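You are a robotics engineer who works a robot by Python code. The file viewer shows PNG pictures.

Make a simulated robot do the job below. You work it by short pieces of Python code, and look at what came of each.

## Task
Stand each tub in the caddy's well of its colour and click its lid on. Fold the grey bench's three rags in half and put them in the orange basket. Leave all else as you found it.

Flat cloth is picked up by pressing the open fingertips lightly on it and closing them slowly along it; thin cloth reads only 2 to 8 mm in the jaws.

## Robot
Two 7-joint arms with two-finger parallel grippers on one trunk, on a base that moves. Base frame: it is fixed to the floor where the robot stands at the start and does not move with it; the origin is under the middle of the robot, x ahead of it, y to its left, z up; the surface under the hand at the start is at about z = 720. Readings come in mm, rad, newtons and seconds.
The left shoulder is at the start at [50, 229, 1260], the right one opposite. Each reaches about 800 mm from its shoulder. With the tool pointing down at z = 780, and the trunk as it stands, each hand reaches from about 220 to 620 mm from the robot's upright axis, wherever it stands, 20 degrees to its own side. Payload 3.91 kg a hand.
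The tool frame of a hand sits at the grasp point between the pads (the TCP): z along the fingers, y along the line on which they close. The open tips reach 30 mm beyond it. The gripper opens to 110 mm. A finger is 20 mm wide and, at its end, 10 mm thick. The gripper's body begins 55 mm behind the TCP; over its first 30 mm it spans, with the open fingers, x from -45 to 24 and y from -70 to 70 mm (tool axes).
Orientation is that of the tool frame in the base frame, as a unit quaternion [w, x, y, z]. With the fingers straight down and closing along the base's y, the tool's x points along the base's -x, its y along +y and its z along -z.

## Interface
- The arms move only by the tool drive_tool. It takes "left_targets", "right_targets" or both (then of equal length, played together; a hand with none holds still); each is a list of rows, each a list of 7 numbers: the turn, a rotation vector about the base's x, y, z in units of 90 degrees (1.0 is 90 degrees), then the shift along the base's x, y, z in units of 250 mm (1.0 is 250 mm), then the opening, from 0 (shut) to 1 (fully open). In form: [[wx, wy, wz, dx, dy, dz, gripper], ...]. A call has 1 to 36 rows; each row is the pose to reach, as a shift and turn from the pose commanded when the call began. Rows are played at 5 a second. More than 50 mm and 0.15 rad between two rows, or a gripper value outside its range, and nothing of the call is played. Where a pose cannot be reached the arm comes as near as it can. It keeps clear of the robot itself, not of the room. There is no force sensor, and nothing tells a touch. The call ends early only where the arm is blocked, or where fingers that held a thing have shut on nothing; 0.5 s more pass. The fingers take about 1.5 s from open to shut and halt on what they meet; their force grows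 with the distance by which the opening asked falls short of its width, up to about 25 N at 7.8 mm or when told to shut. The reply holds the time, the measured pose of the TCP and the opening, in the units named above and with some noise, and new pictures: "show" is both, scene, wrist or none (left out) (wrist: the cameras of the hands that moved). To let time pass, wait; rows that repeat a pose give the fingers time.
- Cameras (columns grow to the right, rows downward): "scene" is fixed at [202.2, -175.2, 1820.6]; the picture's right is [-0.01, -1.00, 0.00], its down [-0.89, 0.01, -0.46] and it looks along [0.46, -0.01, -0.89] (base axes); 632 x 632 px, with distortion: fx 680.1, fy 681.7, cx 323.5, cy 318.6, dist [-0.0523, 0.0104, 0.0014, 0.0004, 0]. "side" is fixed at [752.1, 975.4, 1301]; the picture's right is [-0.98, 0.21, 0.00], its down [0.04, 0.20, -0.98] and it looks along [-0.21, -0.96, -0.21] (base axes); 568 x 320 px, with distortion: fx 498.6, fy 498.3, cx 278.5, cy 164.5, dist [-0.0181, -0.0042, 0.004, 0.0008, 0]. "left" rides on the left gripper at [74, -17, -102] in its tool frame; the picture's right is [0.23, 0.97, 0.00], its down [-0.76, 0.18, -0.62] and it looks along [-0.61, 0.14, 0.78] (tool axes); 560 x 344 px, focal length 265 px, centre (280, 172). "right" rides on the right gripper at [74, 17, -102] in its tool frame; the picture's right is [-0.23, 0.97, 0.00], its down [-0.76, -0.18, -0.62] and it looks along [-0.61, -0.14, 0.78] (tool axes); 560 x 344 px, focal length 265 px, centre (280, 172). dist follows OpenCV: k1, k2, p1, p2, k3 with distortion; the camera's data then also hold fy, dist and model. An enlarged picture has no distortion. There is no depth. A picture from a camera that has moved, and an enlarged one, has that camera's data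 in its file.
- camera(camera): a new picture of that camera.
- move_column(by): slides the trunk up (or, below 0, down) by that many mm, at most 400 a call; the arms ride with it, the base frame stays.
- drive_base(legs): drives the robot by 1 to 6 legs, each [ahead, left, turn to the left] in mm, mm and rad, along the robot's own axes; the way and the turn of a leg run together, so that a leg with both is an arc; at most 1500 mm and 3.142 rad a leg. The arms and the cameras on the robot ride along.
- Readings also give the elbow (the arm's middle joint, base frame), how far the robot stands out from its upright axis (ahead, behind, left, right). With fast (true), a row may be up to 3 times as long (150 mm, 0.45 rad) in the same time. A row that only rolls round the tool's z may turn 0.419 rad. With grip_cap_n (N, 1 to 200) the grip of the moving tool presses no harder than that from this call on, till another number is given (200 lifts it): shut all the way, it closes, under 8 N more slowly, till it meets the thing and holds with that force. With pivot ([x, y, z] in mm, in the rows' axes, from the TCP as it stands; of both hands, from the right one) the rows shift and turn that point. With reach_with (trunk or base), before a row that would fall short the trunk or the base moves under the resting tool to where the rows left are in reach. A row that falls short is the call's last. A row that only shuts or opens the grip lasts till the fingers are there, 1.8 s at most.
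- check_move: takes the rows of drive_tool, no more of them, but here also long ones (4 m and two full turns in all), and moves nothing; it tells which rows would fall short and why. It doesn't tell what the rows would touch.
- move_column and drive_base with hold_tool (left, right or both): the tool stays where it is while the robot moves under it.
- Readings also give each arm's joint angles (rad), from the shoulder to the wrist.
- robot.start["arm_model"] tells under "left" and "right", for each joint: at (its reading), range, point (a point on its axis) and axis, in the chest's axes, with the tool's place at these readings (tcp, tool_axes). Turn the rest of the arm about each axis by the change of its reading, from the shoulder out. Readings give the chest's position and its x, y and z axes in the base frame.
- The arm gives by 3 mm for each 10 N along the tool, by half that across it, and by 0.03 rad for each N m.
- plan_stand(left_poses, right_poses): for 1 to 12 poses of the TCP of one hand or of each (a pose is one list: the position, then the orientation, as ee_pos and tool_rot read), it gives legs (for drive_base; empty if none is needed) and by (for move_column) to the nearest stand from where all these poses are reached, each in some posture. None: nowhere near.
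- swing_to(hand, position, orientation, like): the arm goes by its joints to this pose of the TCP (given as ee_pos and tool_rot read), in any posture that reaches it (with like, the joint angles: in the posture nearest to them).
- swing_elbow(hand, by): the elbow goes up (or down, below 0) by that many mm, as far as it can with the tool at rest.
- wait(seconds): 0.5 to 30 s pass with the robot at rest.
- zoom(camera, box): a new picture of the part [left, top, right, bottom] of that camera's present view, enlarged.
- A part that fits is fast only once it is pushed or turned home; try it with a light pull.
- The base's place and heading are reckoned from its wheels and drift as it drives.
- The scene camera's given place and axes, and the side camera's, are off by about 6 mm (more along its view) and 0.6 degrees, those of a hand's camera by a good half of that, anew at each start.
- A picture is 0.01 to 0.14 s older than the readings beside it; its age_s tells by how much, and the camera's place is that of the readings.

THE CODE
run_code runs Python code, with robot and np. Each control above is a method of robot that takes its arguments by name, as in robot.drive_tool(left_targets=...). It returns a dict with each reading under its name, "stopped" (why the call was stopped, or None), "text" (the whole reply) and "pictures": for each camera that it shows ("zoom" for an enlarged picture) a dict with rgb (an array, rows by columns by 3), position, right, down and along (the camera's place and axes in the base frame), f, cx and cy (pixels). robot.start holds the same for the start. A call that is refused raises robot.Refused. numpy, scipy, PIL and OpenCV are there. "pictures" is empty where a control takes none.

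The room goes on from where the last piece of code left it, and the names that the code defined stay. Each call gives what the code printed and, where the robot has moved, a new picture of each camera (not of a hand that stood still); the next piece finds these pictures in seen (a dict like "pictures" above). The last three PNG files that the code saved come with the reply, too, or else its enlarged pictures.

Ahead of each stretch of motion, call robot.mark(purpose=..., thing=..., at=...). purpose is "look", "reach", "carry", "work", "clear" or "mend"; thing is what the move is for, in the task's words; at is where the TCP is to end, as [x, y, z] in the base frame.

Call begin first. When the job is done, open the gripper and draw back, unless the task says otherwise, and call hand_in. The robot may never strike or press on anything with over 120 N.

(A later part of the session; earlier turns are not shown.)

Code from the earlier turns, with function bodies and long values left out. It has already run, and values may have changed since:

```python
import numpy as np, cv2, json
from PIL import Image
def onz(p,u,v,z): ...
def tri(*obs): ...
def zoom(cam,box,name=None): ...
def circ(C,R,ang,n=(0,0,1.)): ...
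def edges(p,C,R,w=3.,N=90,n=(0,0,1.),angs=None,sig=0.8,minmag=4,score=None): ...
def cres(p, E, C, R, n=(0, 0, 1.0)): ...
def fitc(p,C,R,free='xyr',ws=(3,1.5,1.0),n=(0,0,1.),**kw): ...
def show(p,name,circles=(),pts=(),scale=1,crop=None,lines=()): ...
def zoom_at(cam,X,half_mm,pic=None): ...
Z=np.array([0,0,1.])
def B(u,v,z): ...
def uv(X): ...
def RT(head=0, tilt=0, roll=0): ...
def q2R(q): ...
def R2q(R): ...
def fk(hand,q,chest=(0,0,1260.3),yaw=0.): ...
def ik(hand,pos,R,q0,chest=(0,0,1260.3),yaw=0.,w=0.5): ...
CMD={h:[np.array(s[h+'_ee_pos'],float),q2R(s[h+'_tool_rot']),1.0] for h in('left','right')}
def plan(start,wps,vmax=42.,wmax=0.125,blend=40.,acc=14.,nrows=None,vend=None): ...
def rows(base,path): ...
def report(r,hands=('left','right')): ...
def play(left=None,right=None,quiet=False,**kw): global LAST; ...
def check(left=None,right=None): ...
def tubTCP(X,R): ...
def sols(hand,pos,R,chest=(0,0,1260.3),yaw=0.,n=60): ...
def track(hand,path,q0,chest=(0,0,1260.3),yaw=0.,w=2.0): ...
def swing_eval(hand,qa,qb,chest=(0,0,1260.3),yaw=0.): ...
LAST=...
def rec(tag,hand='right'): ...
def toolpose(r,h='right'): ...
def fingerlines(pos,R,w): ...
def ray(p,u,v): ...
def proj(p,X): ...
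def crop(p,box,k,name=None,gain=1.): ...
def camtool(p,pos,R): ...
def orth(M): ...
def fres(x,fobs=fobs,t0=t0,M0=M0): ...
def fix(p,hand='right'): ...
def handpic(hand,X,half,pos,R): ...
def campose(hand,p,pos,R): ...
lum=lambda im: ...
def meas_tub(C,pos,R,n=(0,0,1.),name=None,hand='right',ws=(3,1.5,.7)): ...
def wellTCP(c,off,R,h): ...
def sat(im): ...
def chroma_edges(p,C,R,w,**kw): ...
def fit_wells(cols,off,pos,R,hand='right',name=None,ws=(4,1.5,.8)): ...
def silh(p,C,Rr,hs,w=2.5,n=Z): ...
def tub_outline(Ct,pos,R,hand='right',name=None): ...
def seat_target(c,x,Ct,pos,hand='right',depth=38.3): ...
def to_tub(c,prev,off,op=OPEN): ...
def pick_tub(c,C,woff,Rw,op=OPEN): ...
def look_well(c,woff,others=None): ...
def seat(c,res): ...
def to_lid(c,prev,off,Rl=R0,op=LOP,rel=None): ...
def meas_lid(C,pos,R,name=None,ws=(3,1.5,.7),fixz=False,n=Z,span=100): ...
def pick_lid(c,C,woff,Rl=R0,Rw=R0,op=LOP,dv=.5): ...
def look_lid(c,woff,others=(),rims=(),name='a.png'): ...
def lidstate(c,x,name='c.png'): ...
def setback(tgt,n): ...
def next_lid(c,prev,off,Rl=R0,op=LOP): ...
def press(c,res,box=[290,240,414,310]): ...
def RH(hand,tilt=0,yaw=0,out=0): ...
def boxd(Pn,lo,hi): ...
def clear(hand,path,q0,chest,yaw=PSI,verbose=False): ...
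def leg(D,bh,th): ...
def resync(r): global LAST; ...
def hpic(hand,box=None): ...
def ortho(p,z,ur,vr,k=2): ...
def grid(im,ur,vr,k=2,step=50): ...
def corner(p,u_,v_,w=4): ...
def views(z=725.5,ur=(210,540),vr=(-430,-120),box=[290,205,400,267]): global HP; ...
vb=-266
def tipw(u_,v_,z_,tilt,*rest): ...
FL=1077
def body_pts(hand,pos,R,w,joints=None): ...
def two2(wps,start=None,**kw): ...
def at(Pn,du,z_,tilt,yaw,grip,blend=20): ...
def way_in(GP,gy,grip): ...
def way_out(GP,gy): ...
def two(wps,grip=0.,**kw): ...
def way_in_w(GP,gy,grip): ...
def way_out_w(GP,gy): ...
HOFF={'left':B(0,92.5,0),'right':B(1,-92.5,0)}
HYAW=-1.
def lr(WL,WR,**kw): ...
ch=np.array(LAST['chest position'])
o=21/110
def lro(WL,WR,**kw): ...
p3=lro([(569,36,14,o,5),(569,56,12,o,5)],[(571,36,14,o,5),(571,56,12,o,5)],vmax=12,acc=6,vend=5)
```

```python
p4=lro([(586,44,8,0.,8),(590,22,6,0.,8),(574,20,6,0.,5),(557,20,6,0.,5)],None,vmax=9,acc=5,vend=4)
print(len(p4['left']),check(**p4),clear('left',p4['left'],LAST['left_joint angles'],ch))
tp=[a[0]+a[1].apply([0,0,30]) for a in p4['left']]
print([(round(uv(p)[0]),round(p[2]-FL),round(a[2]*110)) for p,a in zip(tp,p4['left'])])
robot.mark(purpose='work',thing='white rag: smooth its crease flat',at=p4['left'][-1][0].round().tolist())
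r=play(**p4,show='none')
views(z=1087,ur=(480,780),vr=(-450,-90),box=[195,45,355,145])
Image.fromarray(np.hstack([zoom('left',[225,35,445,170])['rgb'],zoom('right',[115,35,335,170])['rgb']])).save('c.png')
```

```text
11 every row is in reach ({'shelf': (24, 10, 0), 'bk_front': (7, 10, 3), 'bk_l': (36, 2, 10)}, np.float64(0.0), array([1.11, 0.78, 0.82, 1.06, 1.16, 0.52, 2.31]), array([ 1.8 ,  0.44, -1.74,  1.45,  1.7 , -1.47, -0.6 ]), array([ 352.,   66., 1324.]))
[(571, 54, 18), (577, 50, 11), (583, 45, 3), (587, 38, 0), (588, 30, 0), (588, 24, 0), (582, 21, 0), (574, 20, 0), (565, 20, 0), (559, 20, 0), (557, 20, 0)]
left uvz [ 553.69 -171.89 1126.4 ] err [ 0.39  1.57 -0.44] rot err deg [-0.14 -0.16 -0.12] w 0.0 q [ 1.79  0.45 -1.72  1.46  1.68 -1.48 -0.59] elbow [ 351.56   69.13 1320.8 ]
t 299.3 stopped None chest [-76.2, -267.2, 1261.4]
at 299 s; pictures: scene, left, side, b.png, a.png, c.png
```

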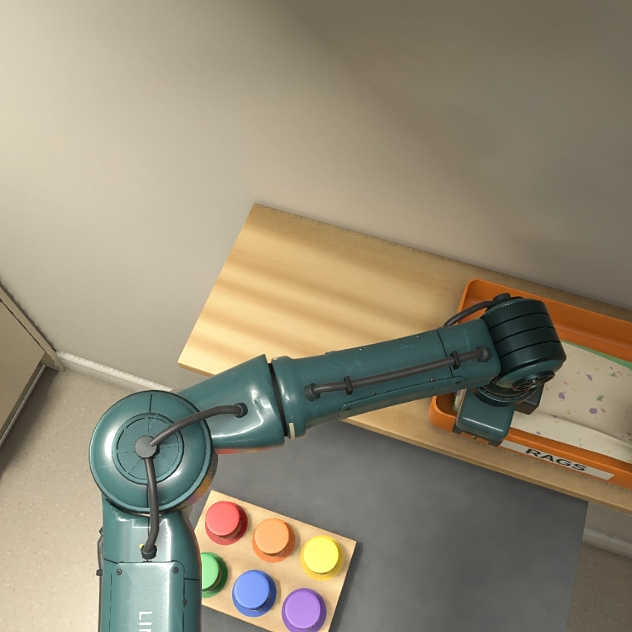

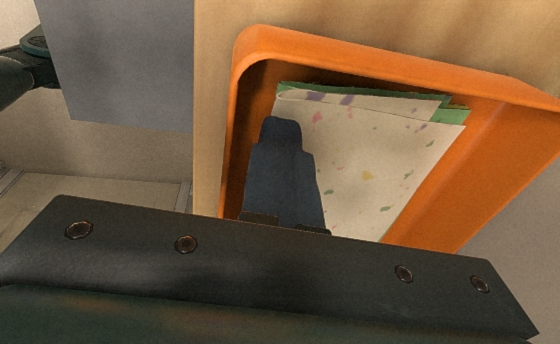

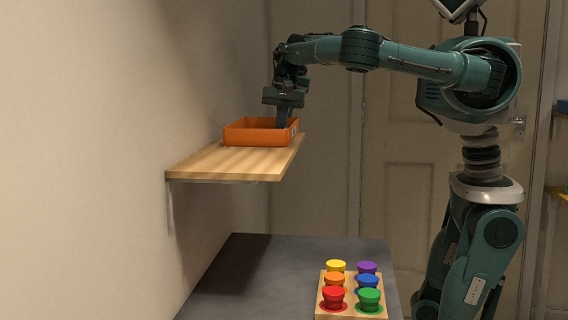

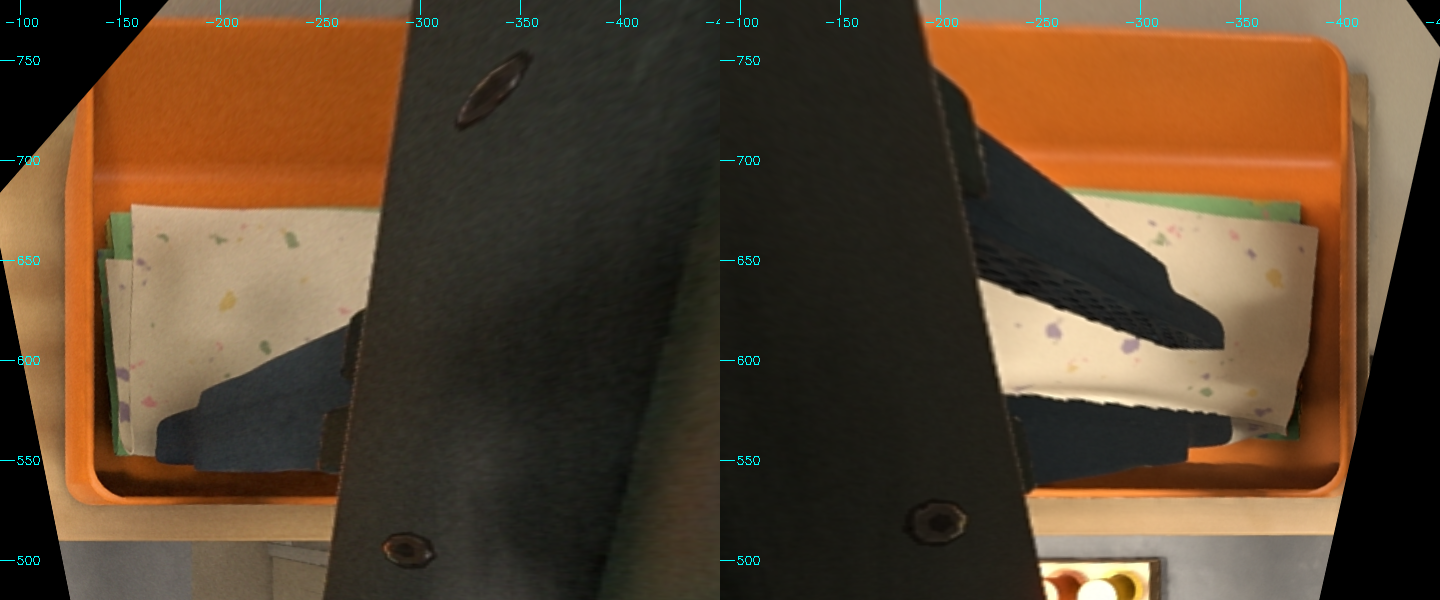

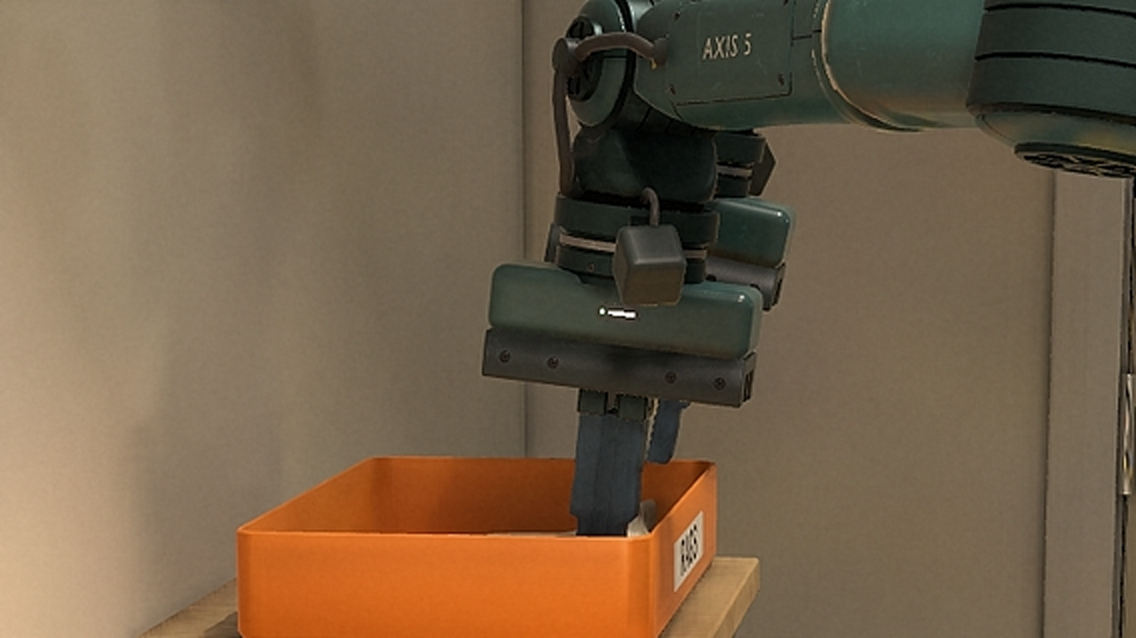

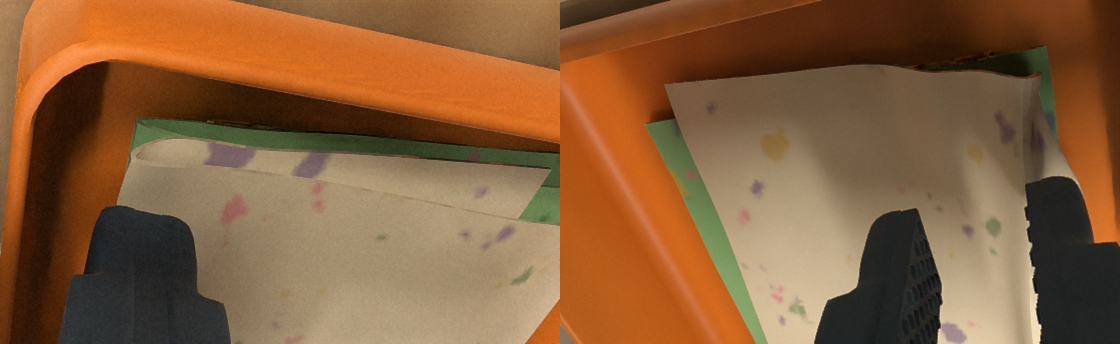

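```python
def tw(h,u_,z_,tl,g,bl):
    w=tipw(u_,vb,FL+z_,tl);return [B(*w[:3])+HOFF[h],RH(h,tl,HYAW),g,bl]
WL=[tw('left',557,62,7,0.,10),tw('left',545,118,18,0.45,30),tw('left',425,135,30,1.,10)]
WR=[tw('right',568,84,13,o,10),tw('right',547,124,19,0.5,30),tw('right',425,135,30,1.,10)]
pb={'left':plan(CMD['left'],WL,vmax=28,acc=8,vend=6)}
pb['right']=plan(CMD['right'],WR,vmax=28,acc=8,vend=6,nrows=len(pb['left']))
t=check(**pb);print(len(pb['left']),t)
ok='every row is in reach' in t
for h in pb:
    c=clear(h,pb[h],LAST[h+'_joint angles'],ch);print(h,c)
    tp=[a[0]+a[1].apply([0,0,30]) for a in pb[h]]
    print([(round(uv(p)[0]),round(p[2]-FL),round(a[2]*110)) for p,a in zip(tp,pb[h])])
    ok&=all(v[0]>=5 for v in c[0].values())
print(ok)
if ok:
    robot.mark(purpose='clear',thing='hands away from the rags in the orange basket',at=pb['right'][-1][0].round().tolist())
    r=play(**pb,show='none')
    views(z=1088,ur=(480,780),vr=(-450,-90),box=[195,75,355,165])
    show(zoom('scene',[420,260,632,500]),'c.png',scale=1)
```

```text
12 every row is in reach
left ({'shelf': (29, 0, 0), 'bk_front': (11, 0, 3), 'bk_l': (36, 0, 12)}, np.float64(0.0), array([0.85, 0.84, 0.85, 0.3 , 1.14, 0.46, 2.4 ]), array([ 2.11,  0.67, -1.59,  2.21,  1.58, -1.55, -0.04]), array([ 290.,  128., 1393.]))
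[(557, 25, 0), (557, 39, 0), (557, 60, 1), (552, 87, 22), (542, 109, 44), (523, 121, 60), (497, 125, 73), (472, 128, 86), (452, 131, 97), (437, 133, 104), (428, 135, 108), (425, 135, 110)]
right ({'bk_front': (23, 0, 30), 'bk_r': (32, 0, 30)}, np.float64(0.0), array([0.79, 0.78, 0.81, 0.34, 1.16, 0.5 , 2.48]), array([ 2.18,  0.57, -1.66,  2.17,  1.61, -1.5 ,  0.04]), array([ 294., -657., 1415.]))
[(571, 61, 21), (570, 73, 21), (566, 91, 27), (554, 111, 44), (537, 124, 59), (515, 127, 70), (491, 129, 81), (468, 131, 91), (450, 133, 99), (437, 134, 105), (429, 135, 109), (426, 135, 110)]
True
left uvz [ 410.13 -171.82 1237.9 ] err [ 0.7   1.53 -0.08] rot err deg [-0.01  0.07  0.08] w 108.0 q [ 2.13  0.67 -1.61  2.22  1.59 -1.53 -0.04] elbow [ 287.5   128.64 1397.  ]
right uvz [ 411.32 -357.52 1238.2 ] err [0.63 0.81 0.22] rot err deg [-0.13  0.35 -0.21] w 108.9 q [ 2.19  0.56 -1.67  2.16  1.62 -1.5   0.04] elbow [ 293.64 -654.02 1419.1 ]
t 302.0 stopped None chest [-76.3, -267.2, 1261.6]
at 302 s; pictures: scene, right, left, side, b.png, a.png, c.png
```

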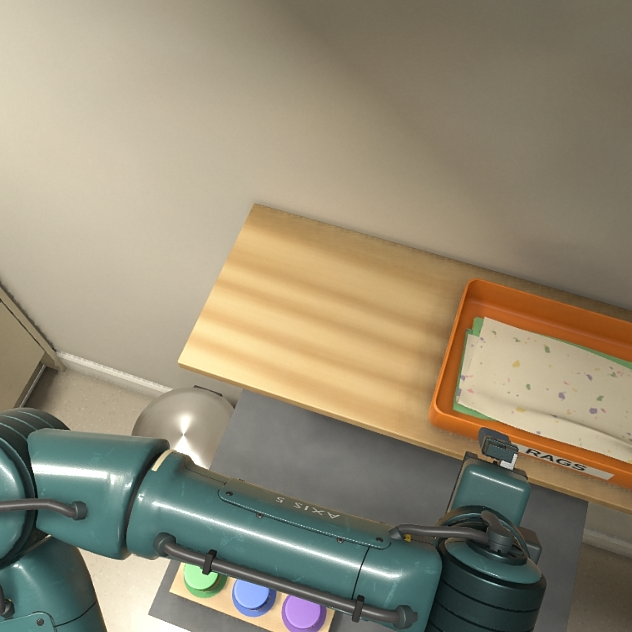

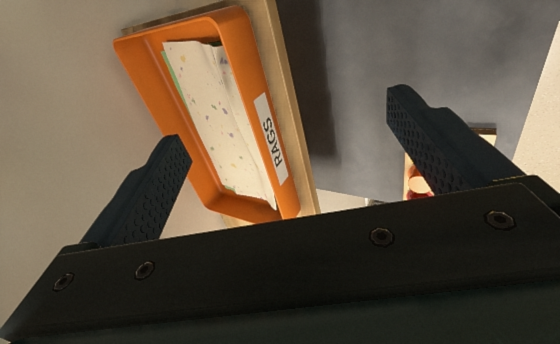

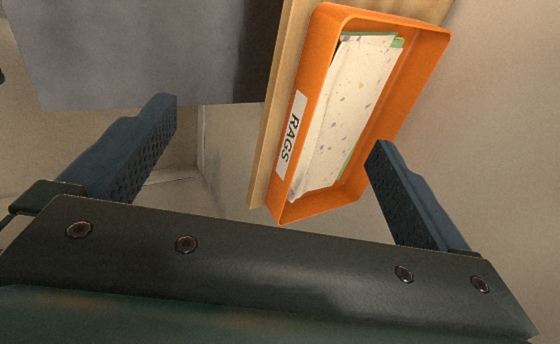

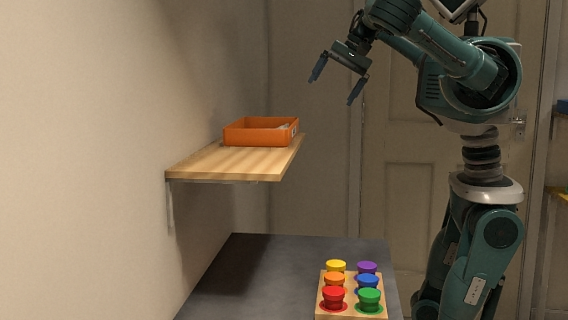

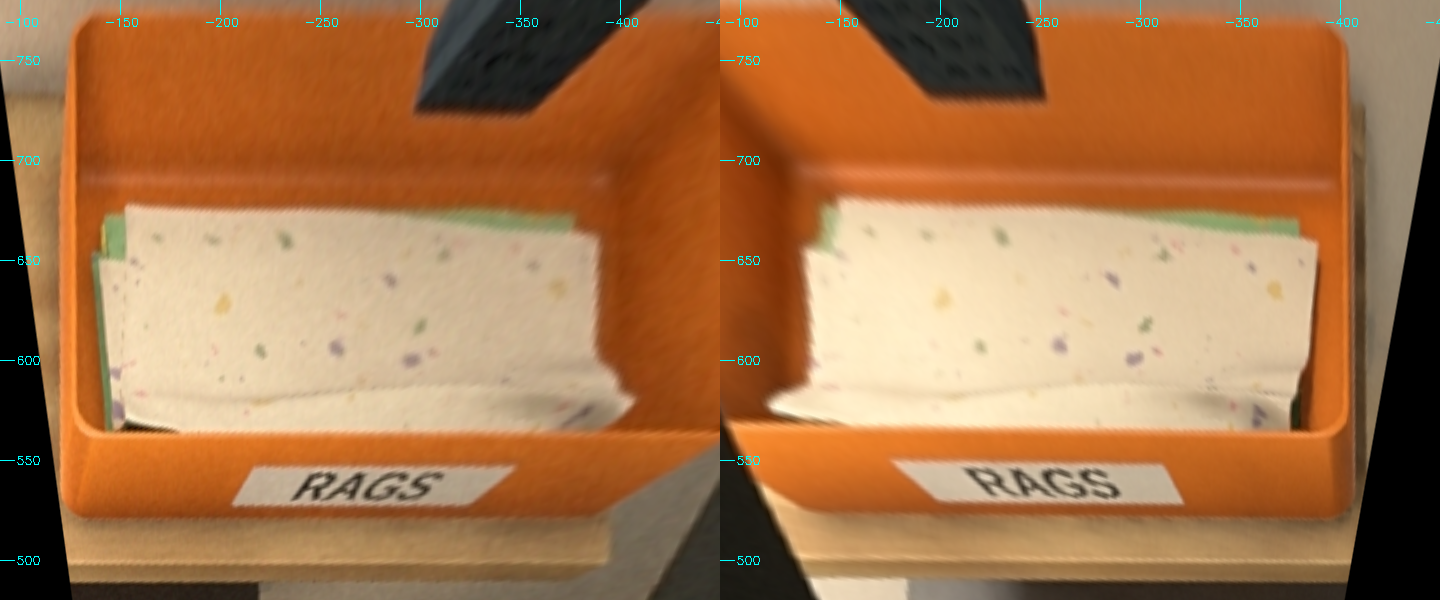

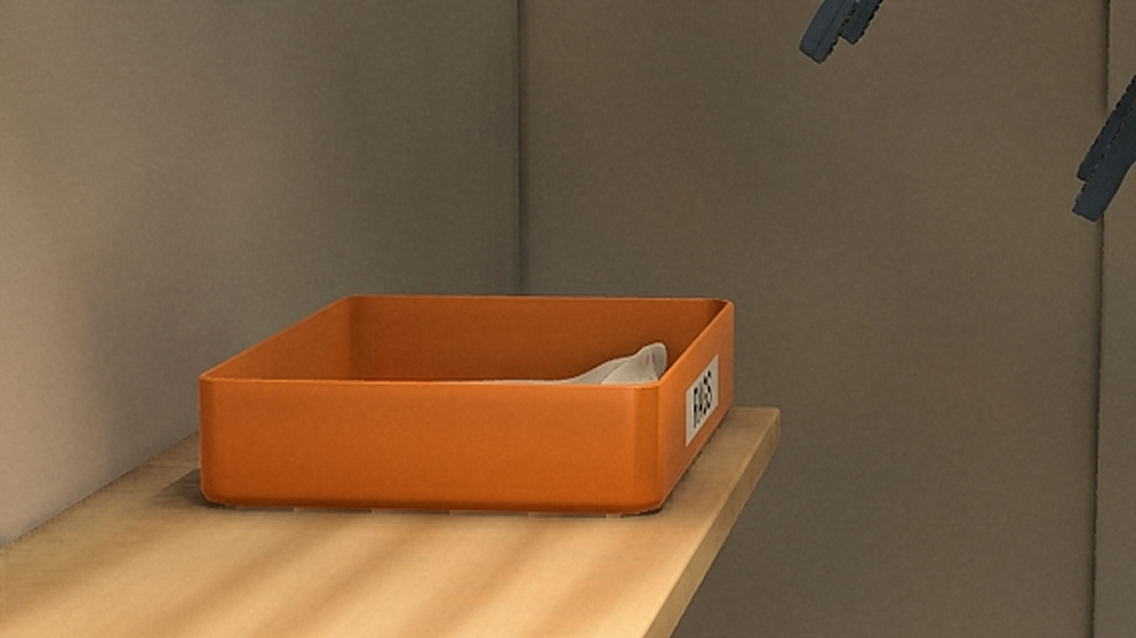

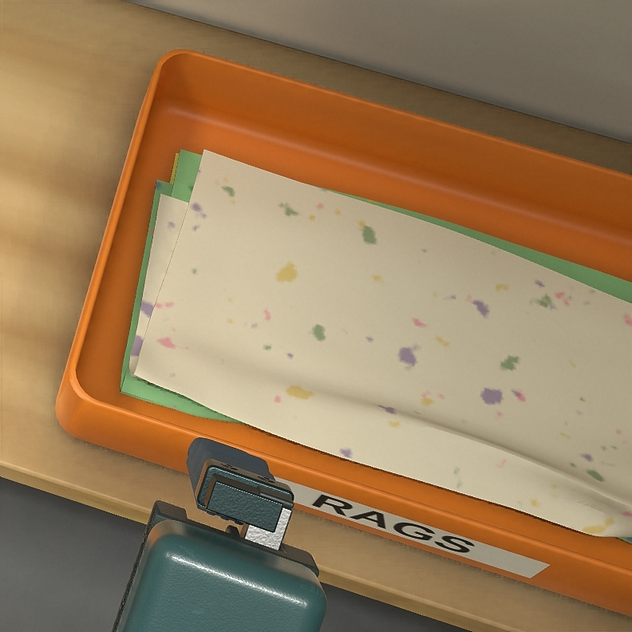

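```python
show(zoom('side',[290,248,418,320]),'a.png',scale=2)
s0=robot.start['pictures'];s1={'scene':robot.camera(camera='scene')['pictures']['scene'],'side':robot.camera(camera='side')['pictures']['side']}
Image.fromarray(np.hstack([s0['scene']['rgb'],s1['scene']['rgb']])).save('b.png')
Image.fromarray(np.hstack([s0['side']['rgb'],s1['side']['rgb']])).save('c.png')
```

```text
at 302 s; pictures: a.png, b.png, c.png
```

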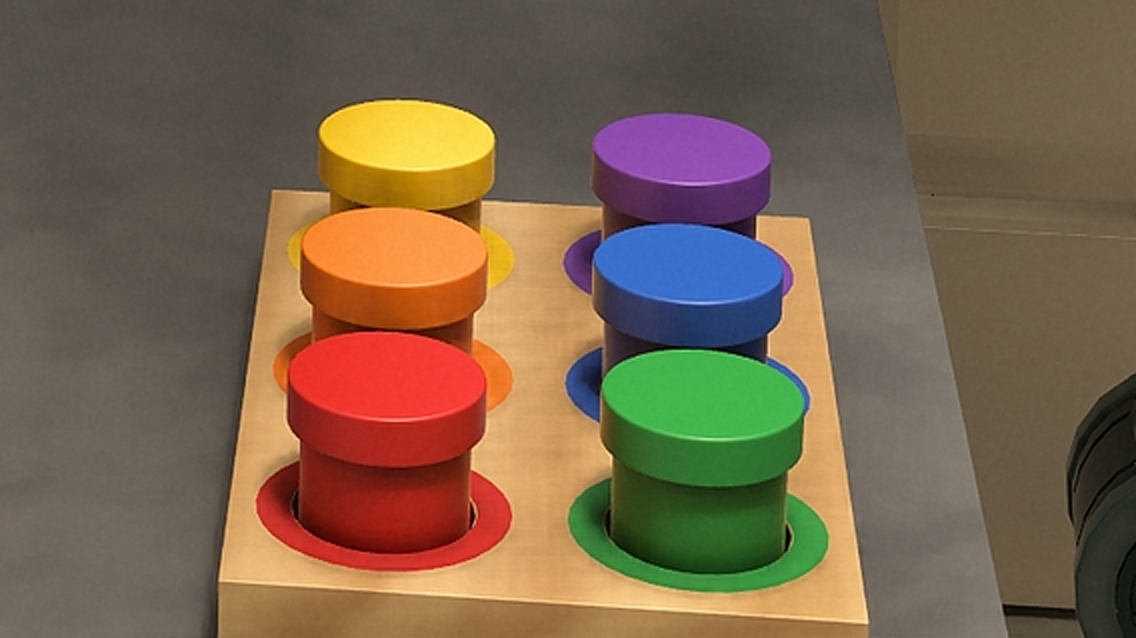

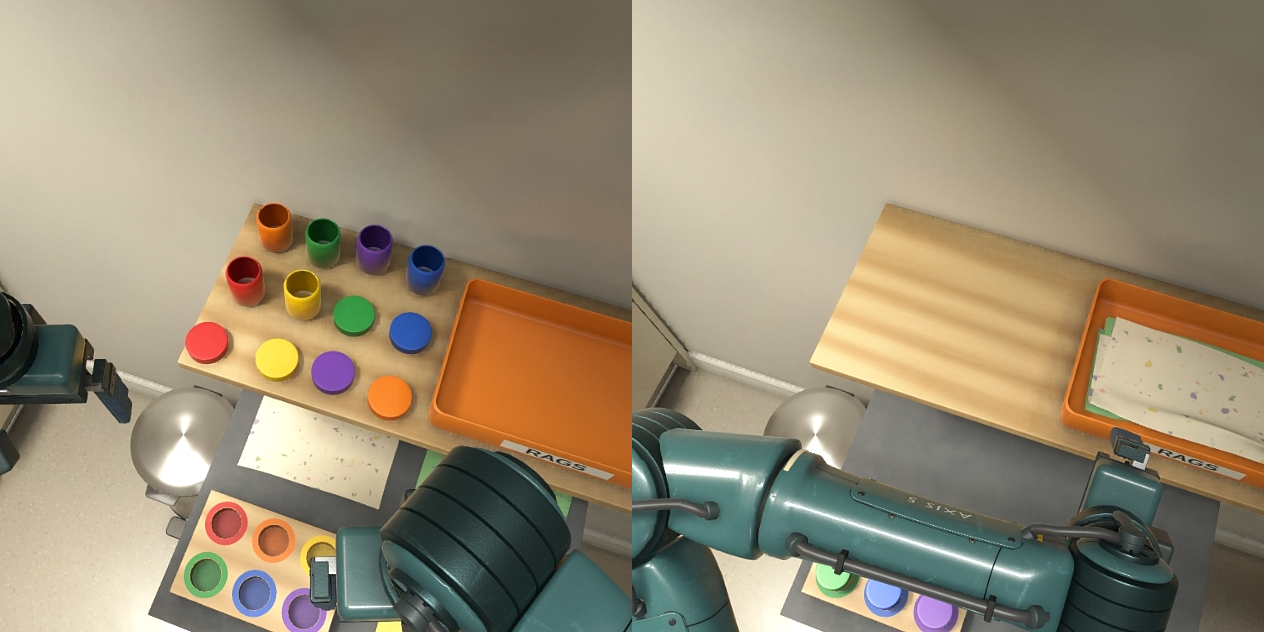

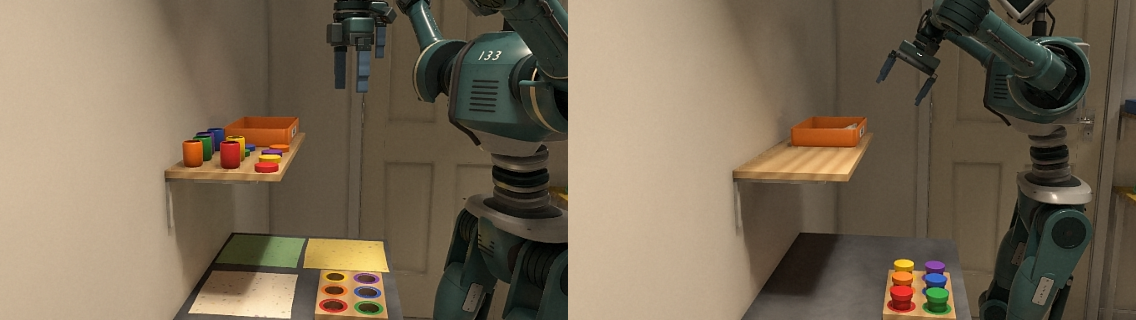

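Request:
hand_in()

```text
Handed in.
```

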